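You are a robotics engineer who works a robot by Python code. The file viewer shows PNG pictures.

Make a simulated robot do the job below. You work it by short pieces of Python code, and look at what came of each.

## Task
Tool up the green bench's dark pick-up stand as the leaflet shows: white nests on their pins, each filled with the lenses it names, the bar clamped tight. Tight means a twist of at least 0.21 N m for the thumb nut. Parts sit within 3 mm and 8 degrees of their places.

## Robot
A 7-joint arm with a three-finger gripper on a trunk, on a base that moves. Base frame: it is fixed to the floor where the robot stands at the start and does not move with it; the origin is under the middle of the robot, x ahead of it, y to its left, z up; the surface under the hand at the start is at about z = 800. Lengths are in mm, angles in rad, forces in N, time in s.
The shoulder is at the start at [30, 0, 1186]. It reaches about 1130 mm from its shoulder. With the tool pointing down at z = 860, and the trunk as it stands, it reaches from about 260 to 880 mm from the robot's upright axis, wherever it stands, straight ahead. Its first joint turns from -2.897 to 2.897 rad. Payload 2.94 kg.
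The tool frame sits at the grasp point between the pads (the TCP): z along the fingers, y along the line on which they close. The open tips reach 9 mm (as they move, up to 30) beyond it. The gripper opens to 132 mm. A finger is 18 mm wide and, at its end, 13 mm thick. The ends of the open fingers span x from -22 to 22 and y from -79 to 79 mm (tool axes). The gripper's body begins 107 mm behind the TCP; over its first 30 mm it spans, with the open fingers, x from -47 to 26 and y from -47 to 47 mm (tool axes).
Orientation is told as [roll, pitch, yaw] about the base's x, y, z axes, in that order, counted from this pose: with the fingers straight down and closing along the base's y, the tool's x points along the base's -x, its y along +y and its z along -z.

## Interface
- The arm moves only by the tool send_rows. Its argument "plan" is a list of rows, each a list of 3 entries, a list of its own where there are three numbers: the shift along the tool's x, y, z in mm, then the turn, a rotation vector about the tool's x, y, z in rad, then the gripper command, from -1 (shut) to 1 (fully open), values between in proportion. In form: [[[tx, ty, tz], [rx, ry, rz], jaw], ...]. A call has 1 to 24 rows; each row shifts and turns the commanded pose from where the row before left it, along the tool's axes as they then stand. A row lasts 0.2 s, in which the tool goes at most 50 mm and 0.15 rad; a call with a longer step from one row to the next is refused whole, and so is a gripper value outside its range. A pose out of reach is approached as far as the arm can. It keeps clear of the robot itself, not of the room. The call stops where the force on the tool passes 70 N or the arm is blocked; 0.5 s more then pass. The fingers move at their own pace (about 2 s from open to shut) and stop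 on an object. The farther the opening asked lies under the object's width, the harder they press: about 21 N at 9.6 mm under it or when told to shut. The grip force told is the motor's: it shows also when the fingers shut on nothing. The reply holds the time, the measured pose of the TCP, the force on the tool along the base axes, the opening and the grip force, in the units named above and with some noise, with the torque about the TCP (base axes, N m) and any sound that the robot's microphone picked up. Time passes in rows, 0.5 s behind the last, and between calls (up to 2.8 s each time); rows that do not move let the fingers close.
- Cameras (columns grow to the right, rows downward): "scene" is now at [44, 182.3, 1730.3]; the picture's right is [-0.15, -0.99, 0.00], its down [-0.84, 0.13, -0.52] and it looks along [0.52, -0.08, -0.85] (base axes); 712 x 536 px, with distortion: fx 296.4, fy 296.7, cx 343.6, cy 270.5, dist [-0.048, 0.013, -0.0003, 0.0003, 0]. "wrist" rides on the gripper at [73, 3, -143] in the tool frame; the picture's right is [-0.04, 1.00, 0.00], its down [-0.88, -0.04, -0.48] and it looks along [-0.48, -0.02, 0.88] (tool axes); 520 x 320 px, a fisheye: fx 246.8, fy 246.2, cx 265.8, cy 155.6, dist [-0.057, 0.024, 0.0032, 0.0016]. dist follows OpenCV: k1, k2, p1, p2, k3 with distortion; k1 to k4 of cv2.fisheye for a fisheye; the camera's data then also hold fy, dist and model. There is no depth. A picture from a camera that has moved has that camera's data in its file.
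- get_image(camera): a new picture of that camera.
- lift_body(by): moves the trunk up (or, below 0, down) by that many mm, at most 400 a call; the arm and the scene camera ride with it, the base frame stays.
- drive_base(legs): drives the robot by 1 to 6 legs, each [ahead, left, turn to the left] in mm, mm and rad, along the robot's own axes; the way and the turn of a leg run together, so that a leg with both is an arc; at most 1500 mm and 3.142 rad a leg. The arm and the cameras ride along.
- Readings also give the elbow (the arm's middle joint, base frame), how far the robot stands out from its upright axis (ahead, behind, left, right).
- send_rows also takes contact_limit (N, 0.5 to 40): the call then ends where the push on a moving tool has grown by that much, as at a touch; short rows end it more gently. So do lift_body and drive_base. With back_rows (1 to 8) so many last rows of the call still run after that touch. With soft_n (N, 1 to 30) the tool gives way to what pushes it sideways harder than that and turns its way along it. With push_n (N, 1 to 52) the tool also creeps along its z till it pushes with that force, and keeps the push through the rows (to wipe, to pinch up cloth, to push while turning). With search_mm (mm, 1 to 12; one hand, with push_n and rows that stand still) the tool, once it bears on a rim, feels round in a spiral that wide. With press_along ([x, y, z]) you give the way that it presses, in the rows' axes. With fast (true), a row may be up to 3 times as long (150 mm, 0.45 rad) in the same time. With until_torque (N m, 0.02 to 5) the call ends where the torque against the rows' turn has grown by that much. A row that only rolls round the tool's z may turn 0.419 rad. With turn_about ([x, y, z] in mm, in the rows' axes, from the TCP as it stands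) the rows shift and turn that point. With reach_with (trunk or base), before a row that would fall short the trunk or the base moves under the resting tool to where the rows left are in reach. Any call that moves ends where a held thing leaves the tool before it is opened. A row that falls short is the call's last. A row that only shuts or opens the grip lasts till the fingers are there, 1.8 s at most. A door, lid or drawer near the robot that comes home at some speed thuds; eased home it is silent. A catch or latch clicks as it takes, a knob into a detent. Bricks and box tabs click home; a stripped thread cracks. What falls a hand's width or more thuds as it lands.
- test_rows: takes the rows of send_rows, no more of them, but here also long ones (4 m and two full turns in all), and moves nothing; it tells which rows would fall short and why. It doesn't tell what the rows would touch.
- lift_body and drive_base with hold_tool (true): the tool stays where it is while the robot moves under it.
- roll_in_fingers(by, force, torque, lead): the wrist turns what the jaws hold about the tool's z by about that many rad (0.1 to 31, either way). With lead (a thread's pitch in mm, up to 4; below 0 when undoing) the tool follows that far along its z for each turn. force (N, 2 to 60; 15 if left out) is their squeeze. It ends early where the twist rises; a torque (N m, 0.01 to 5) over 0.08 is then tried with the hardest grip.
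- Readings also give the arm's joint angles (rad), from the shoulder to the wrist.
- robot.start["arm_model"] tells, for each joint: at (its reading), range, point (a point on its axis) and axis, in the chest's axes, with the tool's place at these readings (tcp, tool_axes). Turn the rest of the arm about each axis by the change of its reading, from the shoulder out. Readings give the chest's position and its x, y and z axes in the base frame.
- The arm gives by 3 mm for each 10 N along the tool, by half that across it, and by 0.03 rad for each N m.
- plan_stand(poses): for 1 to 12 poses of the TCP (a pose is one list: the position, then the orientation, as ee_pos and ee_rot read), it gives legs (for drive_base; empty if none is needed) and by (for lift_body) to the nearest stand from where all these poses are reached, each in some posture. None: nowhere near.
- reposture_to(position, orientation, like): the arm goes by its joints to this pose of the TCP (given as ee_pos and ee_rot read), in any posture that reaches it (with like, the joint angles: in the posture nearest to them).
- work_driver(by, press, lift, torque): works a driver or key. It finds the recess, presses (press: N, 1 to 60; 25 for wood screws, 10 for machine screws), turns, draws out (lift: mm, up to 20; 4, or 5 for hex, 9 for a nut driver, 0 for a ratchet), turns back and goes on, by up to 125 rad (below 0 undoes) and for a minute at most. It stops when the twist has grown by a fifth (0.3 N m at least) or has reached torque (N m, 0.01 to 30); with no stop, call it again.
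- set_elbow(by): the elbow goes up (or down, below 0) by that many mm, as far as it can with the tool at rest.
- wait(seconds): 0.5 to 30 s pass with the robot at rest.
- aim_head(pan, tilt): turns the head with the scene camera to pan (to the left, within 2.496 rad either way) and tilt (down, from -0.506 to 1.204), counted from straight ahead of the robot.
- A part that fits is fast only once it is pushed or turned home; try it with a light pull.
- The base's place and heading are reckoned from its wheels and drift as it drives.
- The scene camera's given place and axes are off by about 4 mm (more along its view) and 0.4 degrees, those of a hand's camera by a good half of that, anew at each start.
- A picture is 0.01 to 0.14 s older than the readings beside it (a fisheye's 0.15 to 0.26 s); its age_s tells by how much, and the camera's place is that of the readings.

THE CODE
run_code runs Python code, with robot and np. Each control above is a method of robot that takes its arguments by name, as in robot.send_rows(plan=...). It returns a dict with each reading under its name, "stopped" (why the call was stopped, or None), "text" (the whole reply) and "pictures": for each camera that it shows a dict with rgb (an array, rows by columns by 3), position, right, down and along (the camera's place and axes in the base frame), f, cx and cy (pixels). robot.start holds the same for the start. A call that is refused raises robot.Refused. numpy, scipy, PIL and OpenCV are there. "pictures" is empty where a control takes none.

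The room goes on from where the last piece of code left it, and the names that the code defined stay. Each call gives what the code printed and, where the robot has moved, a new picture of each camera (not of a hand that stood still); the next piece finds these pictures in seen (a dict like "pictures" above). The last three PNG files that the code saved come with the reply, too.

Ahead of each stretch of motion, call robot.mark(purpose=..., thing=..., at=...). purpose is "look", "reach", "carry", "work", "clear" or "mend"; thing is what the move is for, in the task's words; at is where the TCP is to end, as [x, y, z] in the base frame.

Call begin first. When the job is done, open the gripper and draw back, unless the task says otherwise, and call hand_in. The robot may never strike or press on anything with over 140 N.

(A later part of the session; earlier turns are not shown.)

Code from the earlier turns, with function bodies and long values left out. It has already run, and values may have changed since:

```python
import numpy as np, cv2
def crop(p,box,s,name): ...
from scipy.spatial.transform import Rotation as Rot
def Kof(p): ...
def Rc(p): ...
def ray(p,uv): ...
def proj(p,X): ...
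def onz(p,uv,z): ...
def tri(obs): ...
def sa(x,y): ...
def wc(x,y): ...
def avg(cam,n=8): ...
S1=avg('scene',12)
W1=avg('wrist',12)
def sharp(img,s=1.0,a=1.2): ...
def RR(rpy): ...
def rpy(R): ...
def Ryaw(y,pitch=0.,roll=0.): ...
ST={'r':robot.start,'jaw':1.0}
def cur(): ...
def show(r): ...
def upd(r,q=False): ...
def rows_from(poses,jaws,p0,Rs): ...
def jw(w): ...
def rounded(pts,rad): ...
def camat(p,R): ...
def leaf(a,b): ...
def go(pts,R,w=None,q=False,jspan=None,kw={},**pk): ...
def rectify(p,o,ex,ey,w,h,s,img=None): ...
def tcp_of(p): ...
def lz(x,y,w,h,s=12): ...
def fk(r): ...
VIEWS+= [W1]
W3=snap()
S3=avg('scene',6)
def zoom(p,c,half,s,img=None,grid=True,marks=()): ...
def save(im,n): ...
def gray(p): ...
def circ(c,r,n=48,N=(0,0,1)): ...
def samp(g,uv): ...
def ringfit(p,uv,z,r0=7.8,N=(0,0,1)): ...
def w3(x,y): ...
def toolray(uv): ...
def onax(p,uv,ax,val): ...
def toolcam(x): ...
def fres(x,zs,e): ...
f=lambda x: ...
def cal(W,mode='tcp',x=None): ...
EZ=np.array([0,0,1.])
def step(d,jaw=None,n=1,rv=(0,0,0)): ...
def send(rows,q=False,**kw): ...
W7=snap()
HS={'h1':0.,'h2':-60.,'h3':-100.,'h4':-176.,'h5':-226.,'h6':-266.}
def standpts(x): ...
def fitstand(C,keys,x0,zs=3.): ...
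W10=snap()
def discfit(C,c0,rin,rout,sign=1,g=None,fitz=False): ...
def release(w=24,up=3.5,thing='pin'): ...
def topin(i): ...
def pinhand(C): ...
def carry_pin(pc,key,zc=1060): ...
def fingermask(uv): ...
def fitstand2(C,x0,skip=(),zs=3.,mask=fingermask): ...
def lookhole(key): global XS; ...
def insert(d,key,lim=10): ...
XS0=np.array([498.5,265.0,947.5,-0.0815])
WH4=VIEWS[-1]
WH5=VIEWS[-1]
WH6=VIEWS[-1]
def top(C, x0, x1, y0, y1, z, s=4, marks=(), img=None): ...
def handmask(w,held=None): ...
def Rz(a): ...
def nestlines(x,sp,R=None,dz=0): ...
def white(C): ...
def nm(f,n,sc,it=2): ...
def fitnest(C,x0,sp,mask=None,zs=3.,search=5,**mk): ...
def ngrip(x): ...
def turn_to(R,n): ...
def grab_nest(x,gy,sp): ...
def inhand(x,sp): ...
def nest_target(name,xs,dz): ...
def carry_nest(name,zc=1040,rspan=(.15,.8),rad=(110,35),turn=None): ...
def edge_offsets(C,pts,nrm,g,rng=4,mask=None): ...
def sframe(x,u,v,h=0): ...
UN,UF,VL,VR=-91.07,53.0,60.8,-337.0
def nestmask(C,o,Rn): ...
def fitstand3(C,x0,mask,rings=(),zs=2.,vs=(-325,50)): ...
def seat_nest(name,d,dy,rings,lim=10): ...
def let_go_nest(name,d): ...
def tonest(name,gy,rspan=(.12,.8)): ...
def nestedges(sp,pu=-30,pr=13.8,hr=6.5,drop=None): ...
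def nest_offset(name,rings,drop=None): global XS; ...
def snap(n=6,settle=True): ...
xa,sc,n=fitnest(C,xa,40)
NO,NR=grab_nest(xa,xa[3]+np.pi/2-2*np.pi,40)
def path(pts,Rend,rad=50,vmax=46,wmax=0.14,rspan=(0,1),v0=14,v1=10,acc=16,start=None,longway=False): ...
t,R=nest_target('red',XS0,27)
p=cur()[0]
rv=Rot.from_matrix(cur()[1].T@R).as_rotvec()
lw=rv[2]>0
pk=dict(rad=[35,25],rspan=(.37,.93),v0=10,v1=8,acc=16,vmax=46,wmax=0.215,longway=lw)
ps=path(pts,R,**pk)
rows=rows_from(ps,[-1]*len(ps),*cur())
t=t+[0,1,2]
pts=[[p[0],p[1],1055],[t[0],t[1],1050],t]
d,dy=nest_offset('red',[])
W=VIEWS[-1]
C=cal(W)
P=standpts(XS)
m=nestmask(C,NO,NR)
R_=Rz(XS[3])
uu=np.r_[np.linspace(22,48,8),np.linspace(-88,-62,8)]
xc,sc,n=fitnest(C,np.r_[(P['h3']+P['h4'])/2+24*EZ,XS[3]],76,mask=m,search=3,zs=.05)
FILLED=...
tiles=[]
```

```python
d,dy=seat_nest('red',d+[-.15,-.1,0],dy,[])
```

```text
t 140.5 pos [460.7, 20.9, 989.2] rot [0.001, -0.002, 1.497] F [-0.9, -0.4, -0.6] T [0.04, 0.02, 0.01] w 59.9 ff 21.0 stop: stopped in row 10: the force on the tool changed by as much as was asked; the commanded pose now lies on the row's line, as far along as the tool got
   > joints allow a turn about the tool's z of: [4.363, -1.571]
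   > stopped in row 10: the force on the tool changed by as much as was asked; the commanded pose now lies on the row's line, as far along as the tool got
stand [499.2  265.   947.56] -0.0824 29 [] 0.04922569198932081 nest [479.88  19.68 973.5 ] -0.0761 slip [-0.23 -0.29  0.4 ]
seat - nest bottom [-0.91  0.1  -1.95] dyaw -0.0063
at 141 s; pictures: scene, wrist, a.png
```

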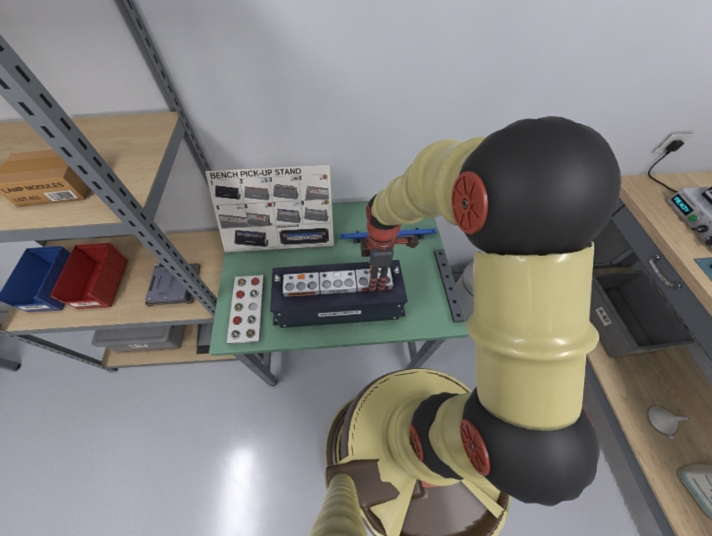

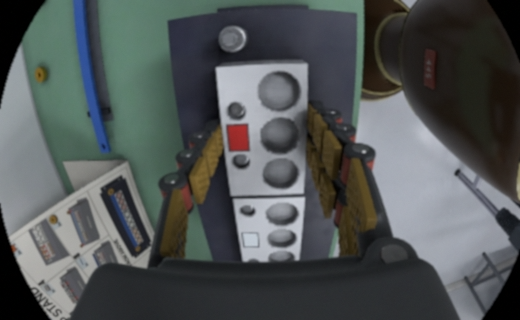

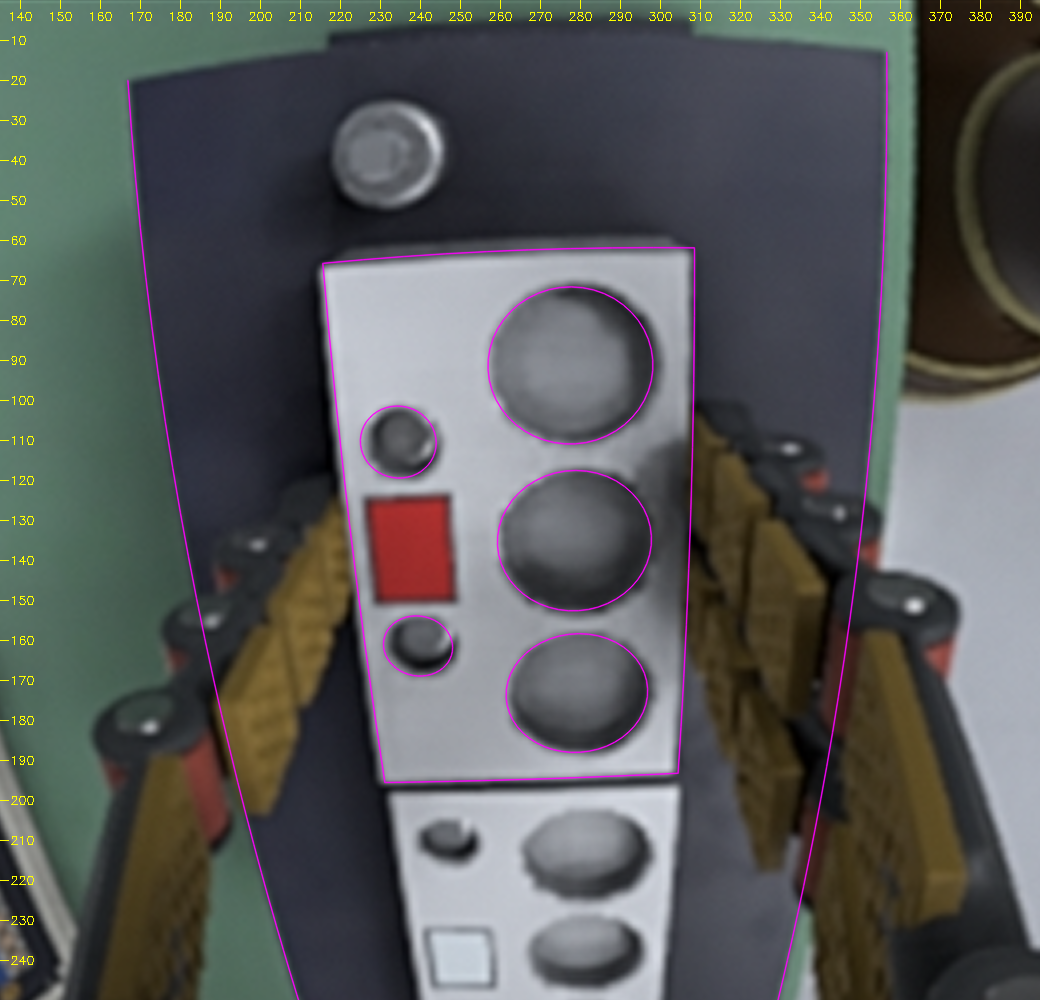

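```python
print(len(VIEWS));
for i,W in enumerate(VIEWS): print(i,W['tcp'][0],round(rpy(W['tcp'][1])[2],2),W['width'])
save(np.hstack([zoom(W10,(392,82),(42,82),7),zoom(S1,(246,308),(24,41),14)]),'a.png')
save(np.hstack([top(cal(W),370,650,390,520,812,4) for W in(W10,W7)]),'b.png')
```

```text
38
0 [ 478.   109.6 1174.3] 0.0 132
1 [ 520.3  -21.1 1089.9] -0.08 69.8
2 [ 352.2 -267.7  896.3] -0.08 30.0
3 [ 364.2 -259.7  848.4] -0.08 24.3
4 [ 361.  -261.1  849.6] -0.08 10.1
5 [ 500.8  263.  1012.7] -0.08 10.1
6 [497.3 263.4 997.8] -0.08 10.1
7 [497.4 263.2 985.6] -0.08 10.1
8 [497.9 263.3 985.1] -0.08 10.1
9 [ 413.6 -264.9  870. ] -0.08 24.1
10 [ 491.3  201.  1010.6] -0.08 10.8
11 [491.3 205.4 984.6] -0.08 10.8
12 [ 461.2 -273.3  872.2] -0.08 23.9
13 [ 486.   166.9 1008.4] -0.08 10.0
14 [488.8 165.1 984.3] -0.07 10.0
15 [ 509.7 -275.2  873.9] -0.08 24.1
16 [ 484.7   89.7 1008.6] -0.08 10.3
17 [483.6  88.7 985.5] -0.09 10.3
18 [ 560.7 -278.2  871.7] -0.08 24.2
19 [ 480.5   40.7 1008.2] -0.08 10.9
20 [478.   38.3 983.3] -0.08 9.9
21 [ 610.5 -281.1  870.4] -0.09 24.1
22 [ 474.3   -2.  1009.6] -0.09 9.8
23 [476.7   0.2 986.3] -0.09 9.8
24 [ 625.3 -127.4  877. ] -0.36 77.7
25 [ 623.4 -129.6  839.2] -0.36 59.8
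26 [ 479.   239.6 1010.4] 1.49 59.8
27 [ 479.   239.6 1010.4] 1.49 59.8
28 [476.9 235.1 988.2] 1.49 59.8
29 [622.4  36.1 876. ] 0.19 75.8
30 [622.2  42.8 835.5] 0.19 59.9
31 [ 469.1  128.2 1006.8] -1.65 59.9
32 [469.5 126.4 984.2] -1.65 59.9
33 [618.4 224.8 871.9] -1.74 75.8
34 [618.4 224.6 872.1] -1.74 75.8
35 [615.3 230.2 840.7] -1.74 59.9
36 [ 457.2   24.9 1015. ] 1.48 59.9
37 [460.7  20.9 989.2] 1.5 59.9
at 141 s; pictures: a.png, b.png
```

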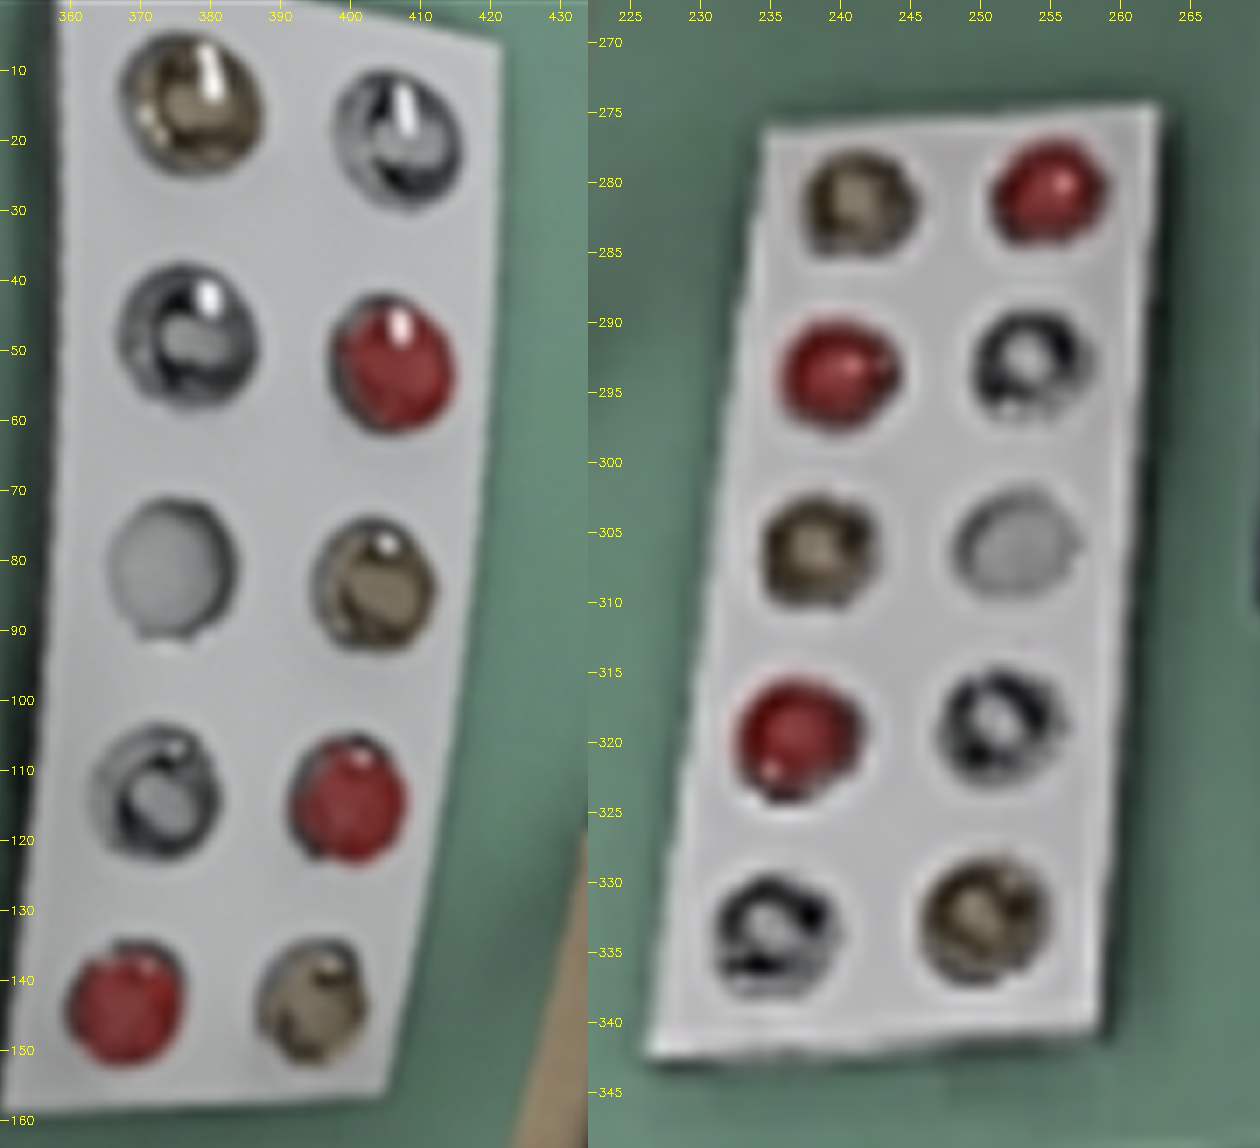

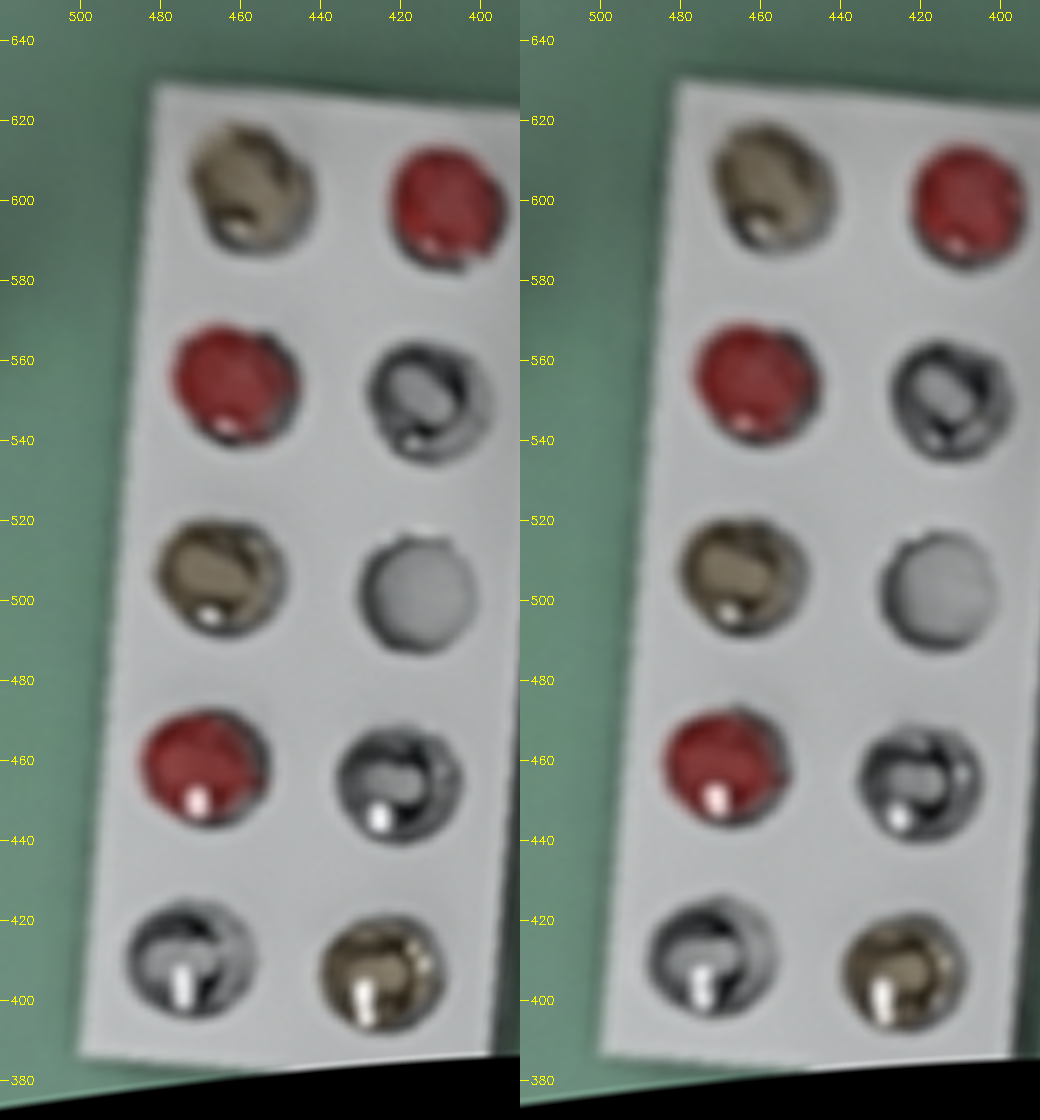

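```python
def lift(W,g=1.3): return np.clip(sharp(W['f32'],1,1).astype(float)*g,0,255).astype(np.uint8)
save(np.vstack([zoom(VIEWS[26],(268,208),(70,18),10,img=lift(VIEWS[26])),zoom(VIEWS[28],(268,218),(70,18),10,img=lift(VIEWS[28]))]),'a.png')
save(np.hstack([zoom(VIEWS[29],(500,140),(25,35),12,img=lift(VIEWS[29])),zoom(VIEWS[14],(445,85),(30,70),6,img=lift(VIEWS[14])),zoom(W1,(412,80),(25,60),7)]),'b.png')
```

```text
at 141 s; pictures: a.png, b.png
```

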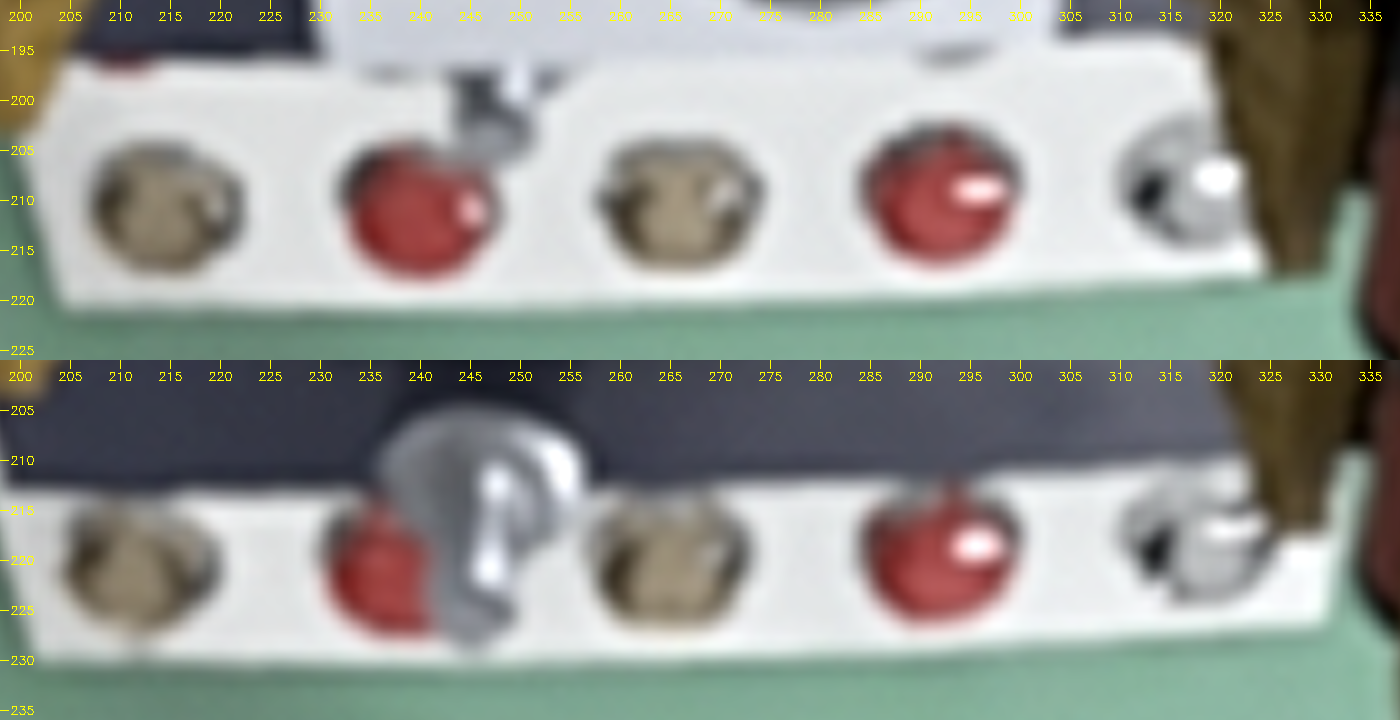

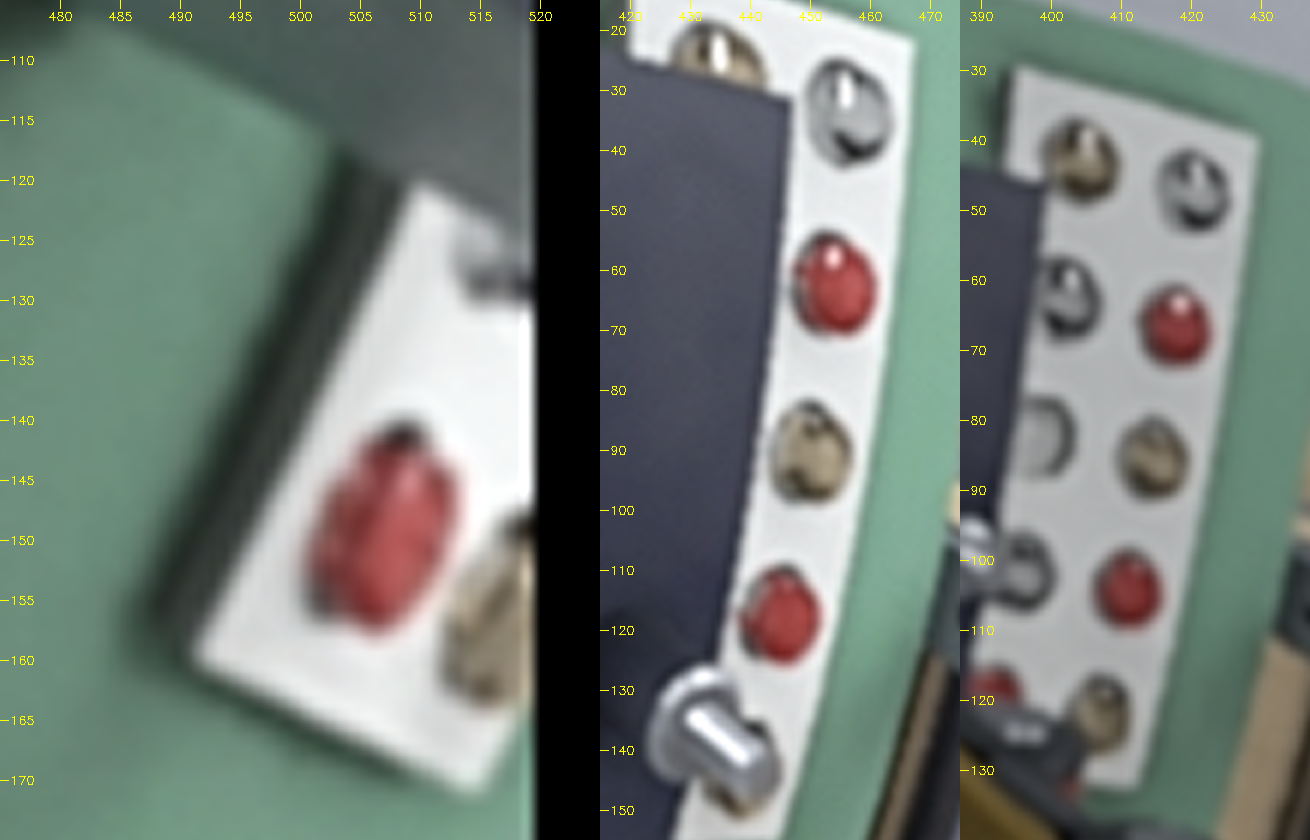

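```python
c=[cal(W) for W in VIEWS]
FL,e=tri([(c[8],(405,156.2)),(c[26],(204,221)),(c[29],(515,171.5)),(c[0],(412.3,132.5)),(c[28],(201.3,230))]);print('far left',FL,e)
FR,e=tri([(c[8],(350.3,158.5)),(c[29],(491,160))]);print('far right',FR,e)
NL,e=tri([(c[8],(421.8,6.2)),(c[0],(429.8,39.3)),(c[14],(467.5,21.5)),(c[28],(330.5,226.8))]);print('near left',NL,e)
d=ray(c[29],(486.8,156));tt=np.linalg.norm((FR-c[29]['position'])[:2])/np.linalg.norm(d[:2]);print('foot',c[29]['position']+tt*d)
# red lens centres (rim outline)
print('red row2 left',*tri([(c[8],(406.6,52.6)),(c[26],(292.3,210.3)),(c[14],(454.5,63)),(c[0],(418,66.7)),(c[28],(291.6,219.8))]))
print('red row4 left',*tri([(c[8],(400.3,114.4)),(c[26],(239.7,211.8)),(c[14],(445.8,117.6)),(c[0],(411.2,104.3))]))
print('red row5 right',*tri([(c[8],(368,143.8)),(c[29],(507.3,150))]))
for z in(812,814,816): print(z,onz(c[8],(374.6,81.3),z))
```

```text
far left [634.03 488.65 803.27] [array([ 0.6, -0.3]), array([ 0.2, -1.1]), array([0.6, 1. ]), array([0.6, 0.4]), array([ 0. , -1.2])]
far right [625.29 382.61 802.09] [array([-0.2, -0.6]), array([0. , 0.6])]
near left [386.36 498.81 814.54] [array([-0.2,  0. ]), array([0.4, 0.3]), array([0.6, 0.4]), array([ 0.5, -1. ])]
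foot [623.85 382.91 789.98]
red row2 left [458.23 465.51 818.42] [array([-0. ,  0.3]), array([ 0.3, -0.7]), array([0.3, 0.6]), array([0.6, 0.3]), array([ 0.5, -0.5])]
red row4 left [552.55 459.86 815.97] [array([0.1, 0.3]), array([ 0.8, -0.8]), array([-0.4,  0.8]), array([0.6, 0. ])]
red row5 right [600.21 410.07 806.83] [array([-0.1, -0.3]), array([0. , 0.4])]
812 [501.11 415.35 812.  ]
814 [500.65 414.45 814.  ]
816 [500.19 413.56 816.  ]
at 141 s; pictures: none, as the robot has not moved
```

```python
def vline(obs):
    A=[];b=[]
    for p,uv in obs:
        d=ray(p,uv);n=np.array([-d[1],d[0]]);n/=np.linalg.norm(n);A.append(n);b.append(n@p['position'][:2])
    return np.linalg.lstsq(np.array(A),np.array(b),rcond=None)[0]
post=vline([(S1,(150,228)),(S1,(60,112)),(c[0],(470,122)),(c[0],(500,139)),(c[5],(470,124)),(c[5],(500,148))]);print('post',post)
TY=-0.0815;TEX=Rz(TY)[:,0];TEY=Rz(TY)[:,1]
T0=np.array([501.,415.2,812.5])
def tray(i,j): return T0+TEX*48*(i-2)+TEY*48*j   # i row from near, j 0 right 1 left
LENS={'amber':[(0,0),(2,1),(4,1)],'clear':[(1,0),(3,0),(0,1)],'red':[(4,0),(1,1),(3,1)]}
assert post[1]>580
let_go_nest('red',np.array([0,0,-0.7]))
RL=Ryaw(TY+np.pi/2)
p=cur()[0];t=tray(0,0)+EZ*62
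robot.mark(purpose='reach',thing='amber lens',at=(t-EZ*30).tolist())
pts=[[p[0],p[1],1045],[t[0],t[1],1045],t]
print(robot.test_rows(plan=rows_from(path(pts,RL,rad=[35,60]),[0]*24,*cur()))['text'])
r=go(pts,RL,w=40,jspan=.2,rad=[35,60],v0=10,v1=6,acc=14)
W=snap(10);WL1=W;C=cal(W)
save(zoom(C,(265,135),(100,75),7,marks=[proj(C,circ(tray(i,j),14.5)) for i in range(5) for j in range(2)]),'a.png')
```

```text
post [547.37 555.46]
Traceback (most recent call last):
  File "code54", line 12, in <module>
    assert post[1]>580
           ^^^^^^^^^^^
AssertionError
at 141 s; pictures: none, as the robot has not moved
```

```python
save(np.vstack([np.hstack([zoom(VIEWS[5],(465,130),(55,60),6),zoom(S1,(170,250),(55,60),6)]),zoom(VIEWS[26],(250,240),(110,25),6)]),'a.png')
save(np.hstack([zoom(VIEWS[0],(465,130),(55,60),6),zoom(VIEWS[10],(465,130),(55,60),6)]),'b.png')
```

```text
at 141 s; pictures: a.png, b.png
```

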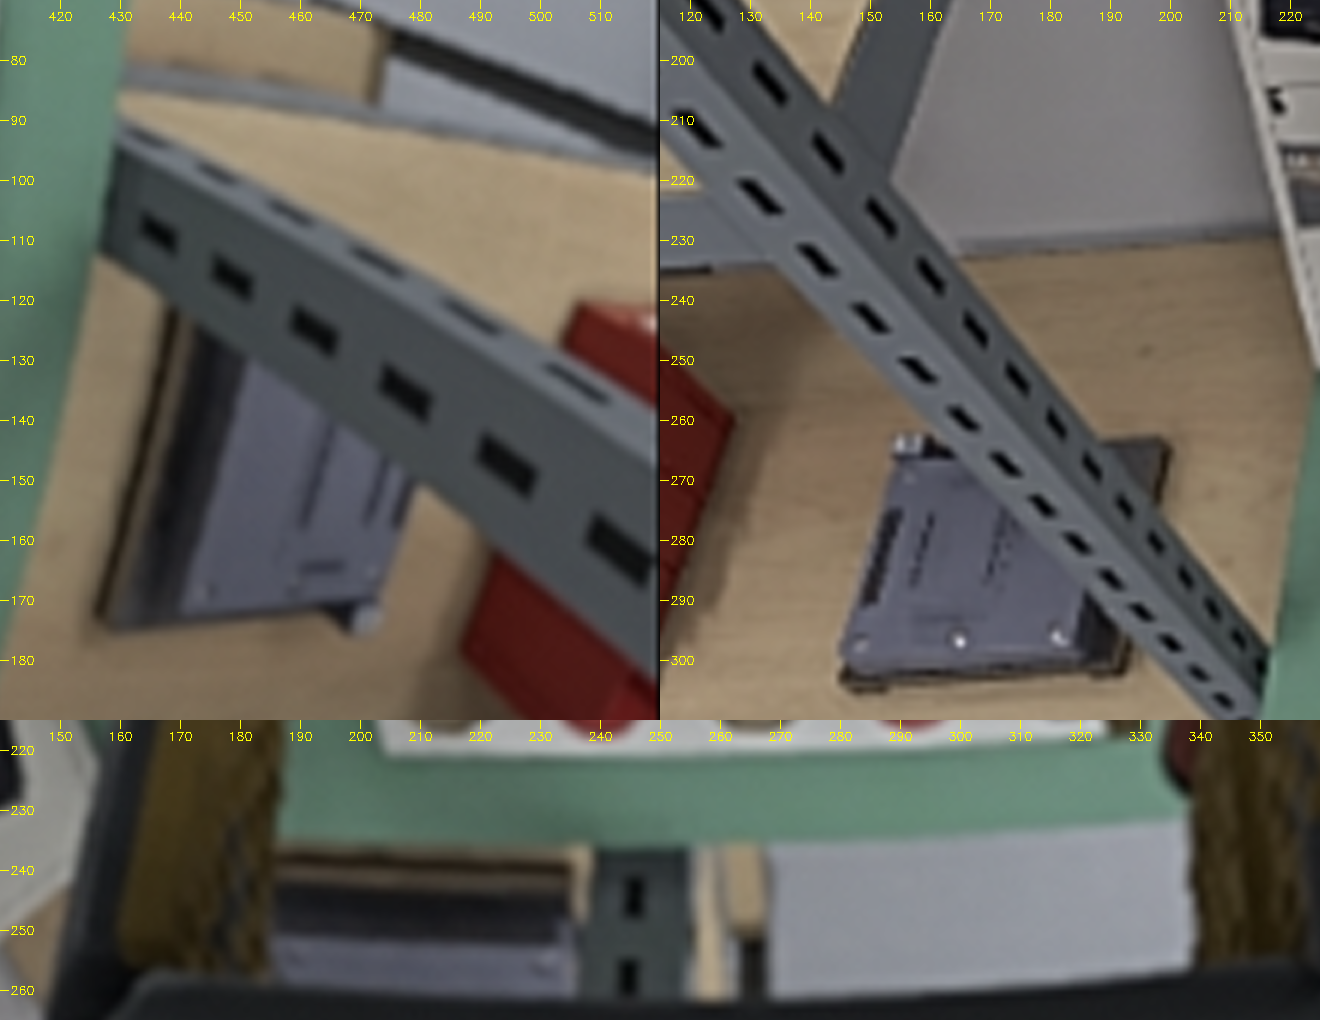

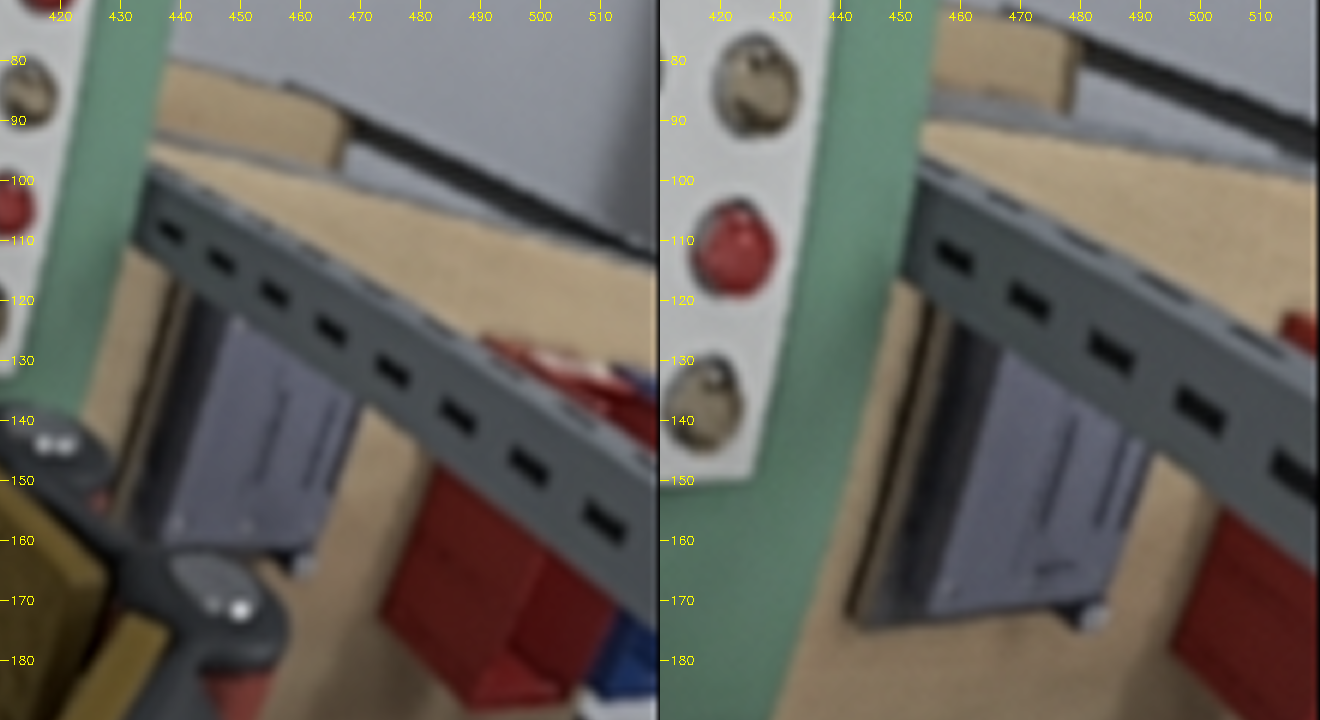

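```python
obs=[(S1,(133,203.8)),(S1,(167.6,244.6)),(S1,(197.6,280.3)),(c[5],(448.6,116)),(c[5],(494.5,148)),(c[0],(465,124.7)),(c[0],(498,147.6)),(c[10],(471.3,120)),(c[10],(500,138.6)),(c[26],(245.6,244))]
post=vline(obs);print(post)
for p_,uv in obs:
    d=ray(p_,uv);tt=np.linalg.norm(post-p_['position'][:2])/np.linalg.norm(d[:2]);print(p_['position']+tt*d)
save(zoom(S3,(410,170),(80,90),6),'a.png')
# widths of the wrist parts in S3 (hand at known pose)
p3_,R3_=W3['tcp']
for h in(107,170,200,230,270,320): 
    uv=proj(S3,[p3_+EZ*h,p3_+EZ*h+[0,50,0]]);print(h,uv[0],'px per 50mm',np.linalg.norm(uv[1]-uv[0]))
```

```text
[562.55 565.36]
[ 561.92  566.2  1267.24]
[ 562.71  565.14 1116.72]
[562.98 564.77 928.28]
[562.57 565.35 842.12]
[563.15 565.08 958.88]
[562.08 565.52 916.71]
[ 562.31  565.44 1032.42]
[562.42 565.41 844.26]
[562.53 565.36 922.  ]
[562.82 565.29 805.02]
107 [395.81 209.28] px per 50mm 20.30067059415914
170 [400.   189.77] px per 50mm 21.873060658430553
200 [402.22 179.36] px per 50mm 22.70731861668213
230 [404.63 168.12] px per 50mm 23.605192974050055
270 [408.14 151.66] px per 50mm 24.91435959706434
320 [413.11 128.29] px per 50mm 26.76161872234239
at 141 s; pictures: a.png
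```

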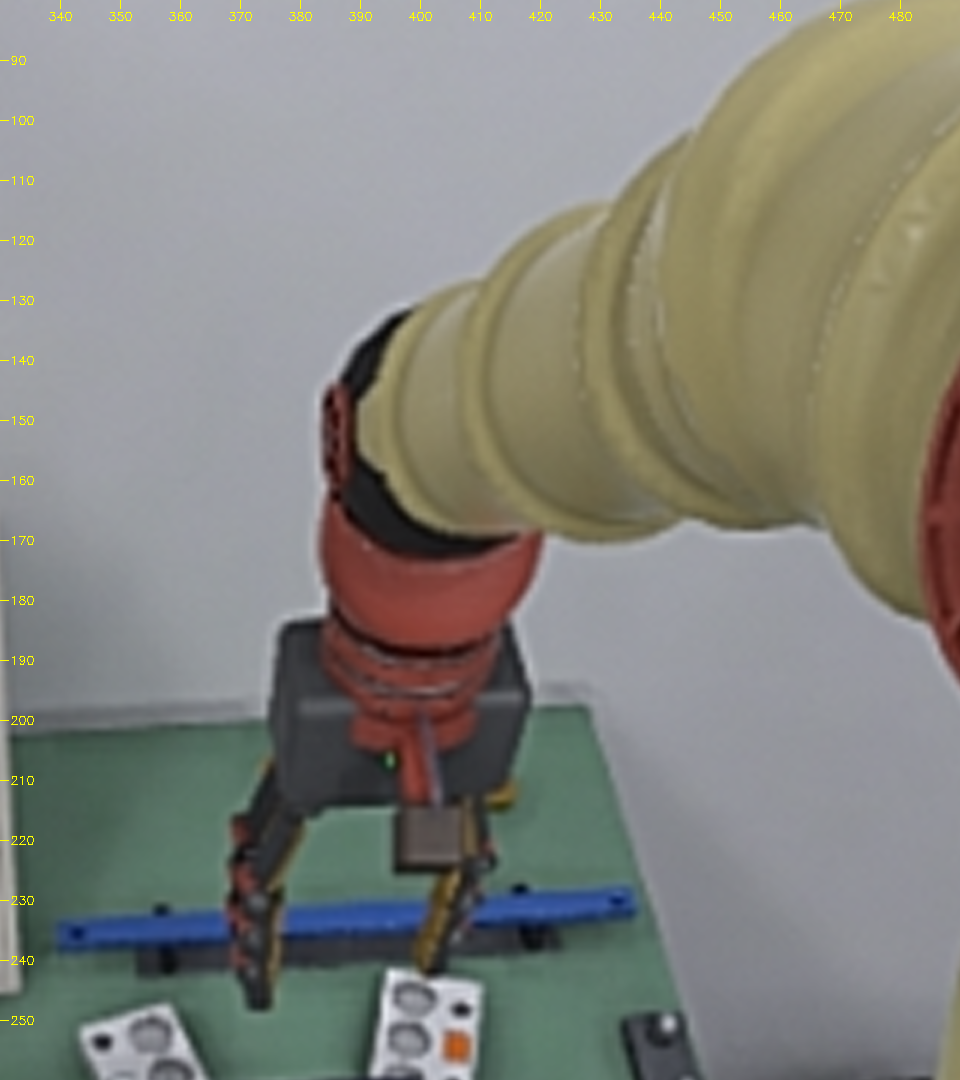

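```python
let_go_nest('red',np.array([0,0,-0.7]))
RL=Ryaw(TY+np.pi/2)
p=cur()[0];t=tray(0,0)+EZ*62
robot.mark(purpose='reach',thing='amber lens',at=(t-EZ*30).tolist())
pts=[[p[0],p[1],1040],[t[0],t[1],1040],t]
print(robot.test_rows(plan=rows_from(path(pts,RL,rad=[35,55]),[0]*24,*cur()))['text'])
r=go(pts,RL,w=40,jspan=.2,rad=[35,55],v0=10,v1=6,acc=14)
W=snap(10);WL1=W;C=cal(W)
save(zoom(C,(245,135),(100,75),7,marks=[proj(C,circ(tray(i,j),14.5)) for i in range(5) for j in range(2)]),'a.png')
```

```text
t 141.4 pos [460.7, 20.9, 989.2] rot [0.001, -0.002, 1.497] F [0.1, -0.1, 0.2] T [-0.02, 0.08, 0.04] w 59.9 ff 20.5 stop: None
   > joints allow a turn about the tool's z of: [4.363, -1.571]
t 142.4 pos [460.4, 18.2, 988.5] rot [0.001, 0.0, 1.497] F [0.0, -0.7, -0.1] T [-0.01, -0.02, -0.01] w 75.6 ff 0.1 stop: None
   > mean force: [0.17, -0.24, 0.59]
   > joints allow a turn about the tool's z of: [4.363, -1.571]
every row is in reach
t 146.1 pos [406.3, 427.9, 876.9] rot [-0.004, -0.002, 1.484] F [0.5, 0.8, 0.0] T [0.0, -0.05, 0.0] w 39.6 ff 0.1 stop: None
   > joints allow a turn about the tool's z of: [3.491, -2.269]
at 147 s; pictures: scene, wrist, a.png
```

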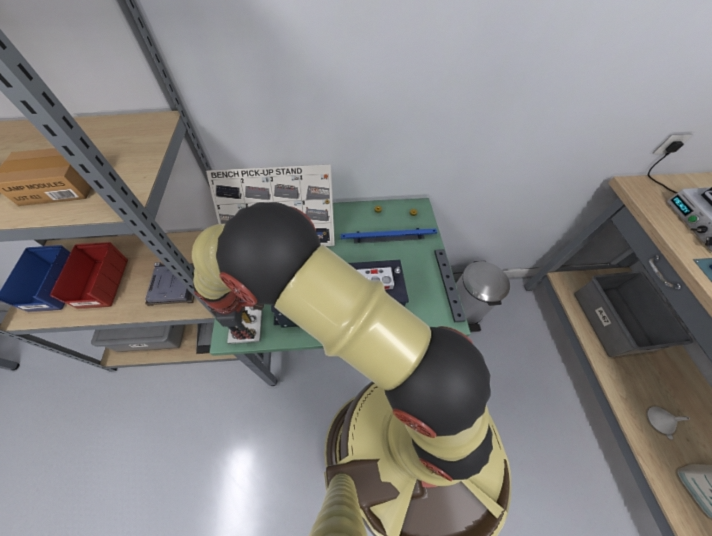

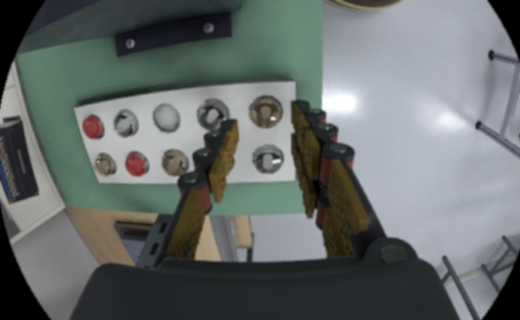

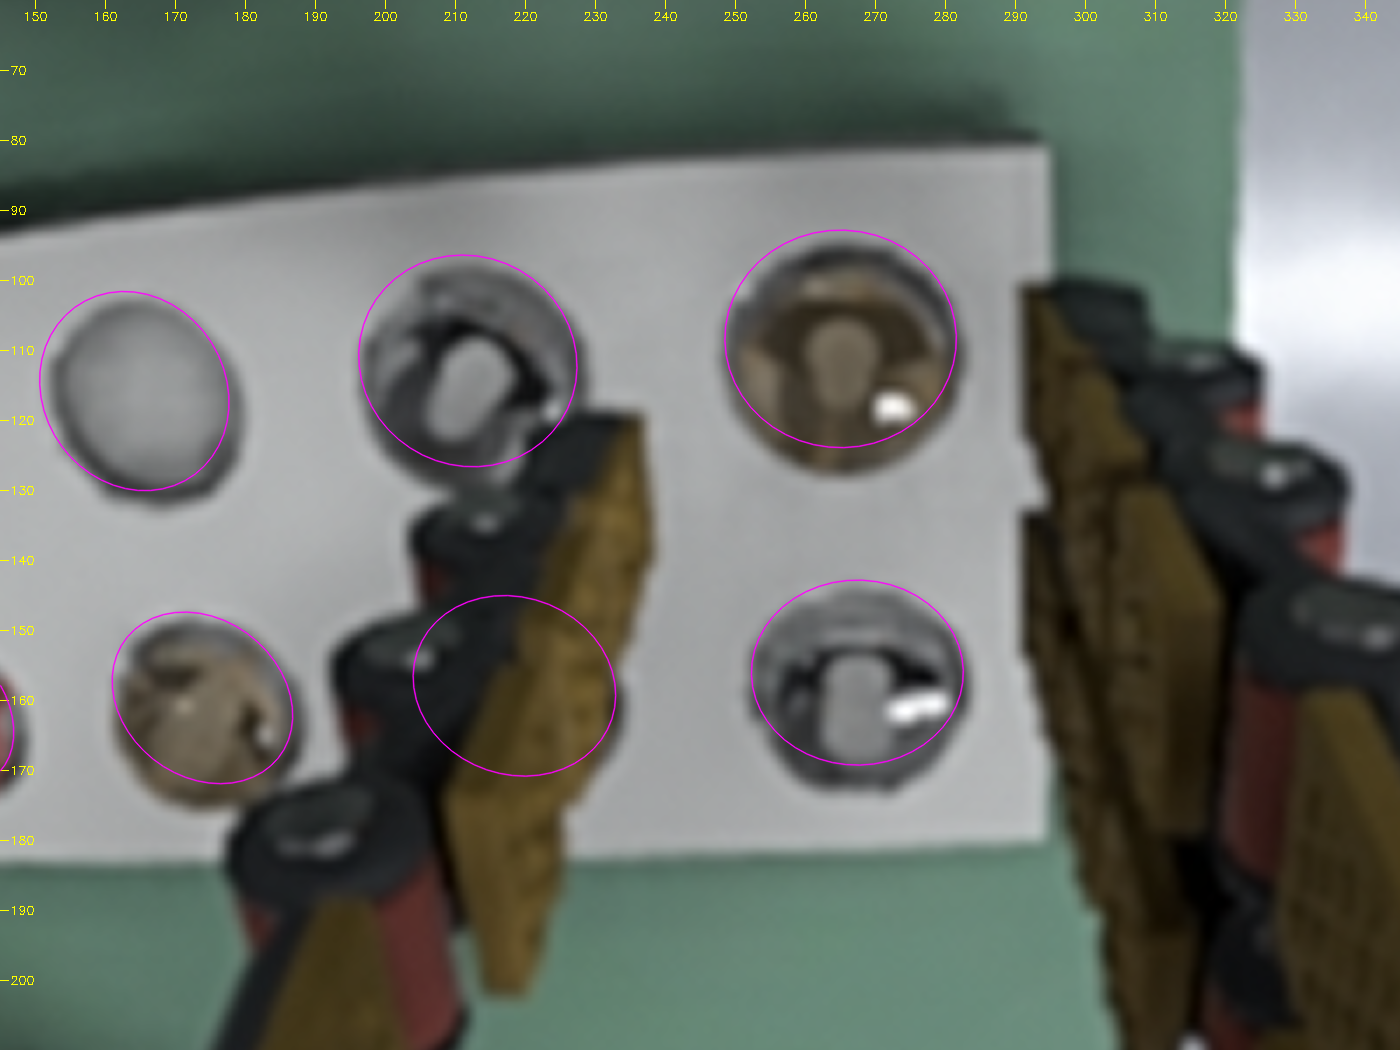

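```python
EMPTY={(2,0)}
def trayedges(C,x,hl=121,hw=50,pr=14.6,pitch=48):
    P=[];N=[]
    for t in np.linspace(-hl+4,hl-4,50): P+=[(t,24+hw),(t,24-hw)];N+=[(0,-1),(0,1)]
    for t in np.linspace(24-hw+4,24+hw-4,24): P+=[(hl,t),(-hl,t)];N+=[(-1,0),(1,0)]
    cl=Rz(x[3]).T@(C['position']-x[:3])
    for i in range(5):
        for j in range(2):
            c0=np.array([pitch*(i-2),pitch*j]);v=cl[:2]-c0;v/=np.linalg.norm(v)
            for a in np.linspace(0,2*np.pi,32,endpoint=False):
                d=np.array([np.cos(a),np.sin(a)])
                if (i,j) in EMPTY or d@v>0.15: P.append(c0+pr*d);N.append(d)
    P=np.array(P,float);N=np.array(N,float);return np.c_[P,0*P[:,0]],np.c_[N,0*P[:,0]]
def inview(C,X,mask):
    uv=np.int32(np.round(proj(C,X)));ok=(uv[:,0]>=0)&(uv[:,0]<520)&(uv[:,1]>=0)&(uv[:,1]<320);ok[ok]=mask[uv[ok,1],uv[ok,0]]==0;return ok
def fittray(C,x0,zs=2.,dims=None,free=False):
    g=white(C);mask=handmask(C['width']);x=np.array(x0,float);dims=np.array(TD if dims is None else dims,float)
    for e in(2.,0.9):
        P,N=trayedges(C,x,*dims);ok=inview(C,P@Rz(x[3]).T+x[:3],mask);xr=x.copy()
        def cost(x,dm):
            if free: P_,N_=trayedges(C,xr,*dm)
            else: P_,N_=P,N
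            if len(P_)!=len(ok): return 0
            p,n=P_[ok],N_[ok];R=Rz(x[3]);a=samp(g,proj(C,(p+e*n)@R.T+x[:3]));b=samp(g,proj(C,(p-e*n)@R.T+x[:3]))
            return -np.mean(np.tanh((a-b)/60))*60+.03*((x[2]-x0[2])/zs)**2
        if free:
            y=nm(lambda y:cost(x+y[:4],dims+np.r_[y[4:],0]),7,np.array([1,1,1,.01,1,1,.5]));x=x+y[:4];dims=dims+np.r_[y[4:],0]
        else: x=x+nm(lambda y:cost(x+y,dims),4,np.array([1.5,1.5,1,.01]))
    return x,dims,-cost(x,dims)
TD=[121,50,14.6,48]
C=cal(WL1);XT,TD,sc=fittray(C,np.r_[500.5,417.5,812.5,TY],free=True);print(XT,round(XT[3],4),TD,sc)
print(fittray(cal(W10),XT))
def tpos(x,i,j): return np.array(x[:3])+Rz(x[3])@[48*(i-2),48*j,0]
def rimfit(C,c0,key):
    g=key(C['f32']);mask=handmask(C['width']);t=np.linspace(0,2*np.pi,48,endpoint=False);dirs=np.c_[np.cos(t),np.sin(t),0*t]
    def cost(y):
        c=c0+[y[0],y[1],0];I=lambda r:samp(g,proj(C,c+dirs*r));return -(I(12.5+y[2]-.9)-I(12.5+y[2]+.9)).mean()
    y=nm(cost,3,np.ones(3));return y
red=lambda f:f[...,0]-f[...,1]
for h in(0,4,8):
    for (i,j),Wq,xq in(((4,0),WL1,XT),((3,1),WL1,XT),((1,1),W10,fittray(cal(W10),XT)[0])):
        print(h,(i,j),rimfit(cal(Wq),tpos(xq,i,j)+EZ*h,red))
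save(zoom(C,(190,135),(115,60),6,marks=[proj(C,circ(tpos(XT,i,j),TD[2])) for i in range(5) for j in range(2)]),'a.png')
save(np.hstack([zoom(C,(266,112),24,14),zoom(C,(95,128),24,14)]),'b.png')
```

```text
[500.64 418.09 810.9   -0.08] -0.0834 [122.35  51.11  15.25  48.  ] 35.328580074587315
(array([501.67, 416.03, 811.45,  -0.08]), array([122.35,  51.11,  15.25,  48.  ]), np.float64(29.3506164574412))
0 (4, 0) [ 5.65 -0.03  1.26]
0 (3, 1) [4.73 3.28 1.14]
0 (1, 1) [0.52 3.47 0.74]
4 (4, 0) [ 1.67 -1.05  0.99]
4 (3, 1) [1.61 1.2  0.89]
4 (1, 1) [0.14 0.97 0.57]
8 (4, 0) [-2.31 -2.06  0.73]
8 (3, 1) [-1.5  -0.88  0.62]
8 (1, 1) [-0.25 -1.52  0.4 ]
at 147 s; pictures: a.png, b.png
```

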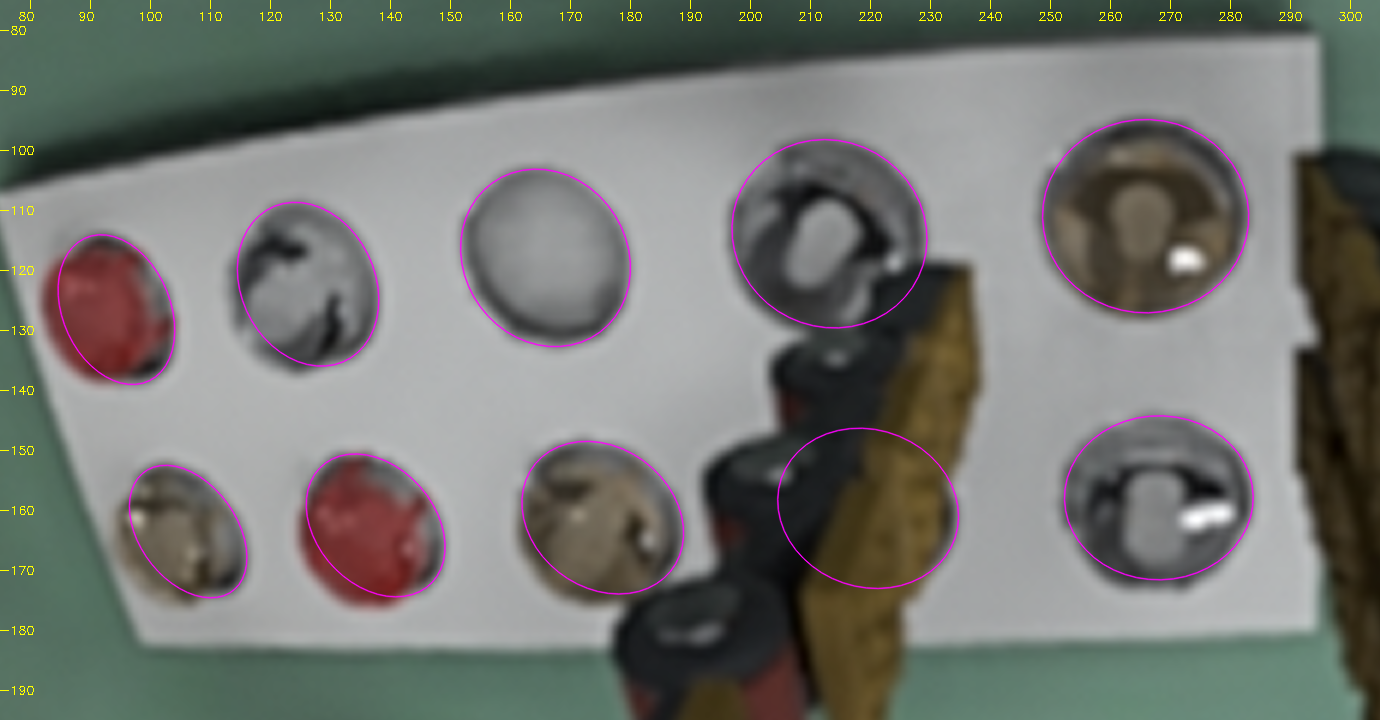

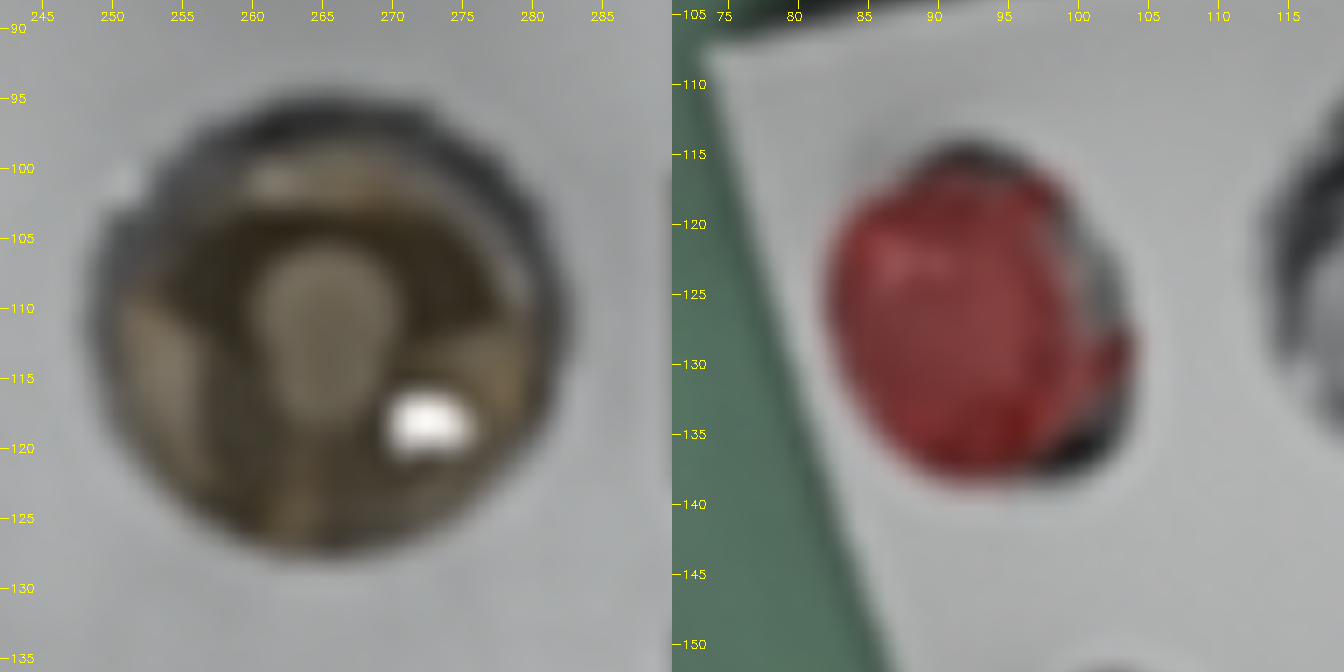

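```python
LT=np.array([-1.0,0.5,0.])
lc=tpos(XT,0,0)+[0,0.5,0];t=lc-RL@LT+EZ*30.3;p=cur()[0]
robot.mark(purpose='reach',thing='amber lens',at=(t+EZ*1.2).tolist())
d=t-p
r=send(step([d[0],d[1],d[2]+12],n=3,rv=turn_to(RL,1),jaw=jw(36))+step([0,0,-7],n=2,jaw=jw(36))+step([0,0,-8],n=6,jaw=jw(36)),contact_limit=2.5)
W=snap();show(ST['r']);C=cal(W);x,_,sc=fittray(C,XT);print(x,'TCP over tray',cur()[0][2]-x[2],'pocket in tool',cur()[1].T@(tpos(x,0,0)-cur()[0]))
save(zoom(C,(265,130),(60,45),10,marks=[proj(C,circ(tpos(x,0,0),15.25)),proj(C,circ(tpos(x,0,0)+EZ*5.5,13))]),'a.png')
```

```text
t 149.5 pos [406.6, 424.4, 842.3] rot [0.0, -0.001, 1.494] F [0.0, 0.0, -0.3] T [-0.02, -0.02, -0.01] w 35.6 ff 0.1 stop: stopped in row 10: the force on the tool changed by as much as was asked; the commanded pose now lies on the row's line, as far along as the tool got
   > joints allow a turn about the tool's z of: [3.665, -2.269]
   > stopped in row 10: the force on the tool changed by as much as was asked; the commanded pose now lies on the row's line, as far along as the tool got
t 150.0 pos [406.6, 424.3, 842.3] rot [-0.002, -0.001, 1.494] F [-0.2, -0.5, -0.4] T [-0.01, 0.0, -0.02] w 35.6 ff 0.1 stop: None
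   > mean force: [0.17, 0.02, -0.07]
[501.19 417.76 810.79  -0.08] TCP over tray 31.509871849294427 pocket in tool [-1.19  1.25 31.51]
at 150 s; pictures: scene, wrist, a.png
```

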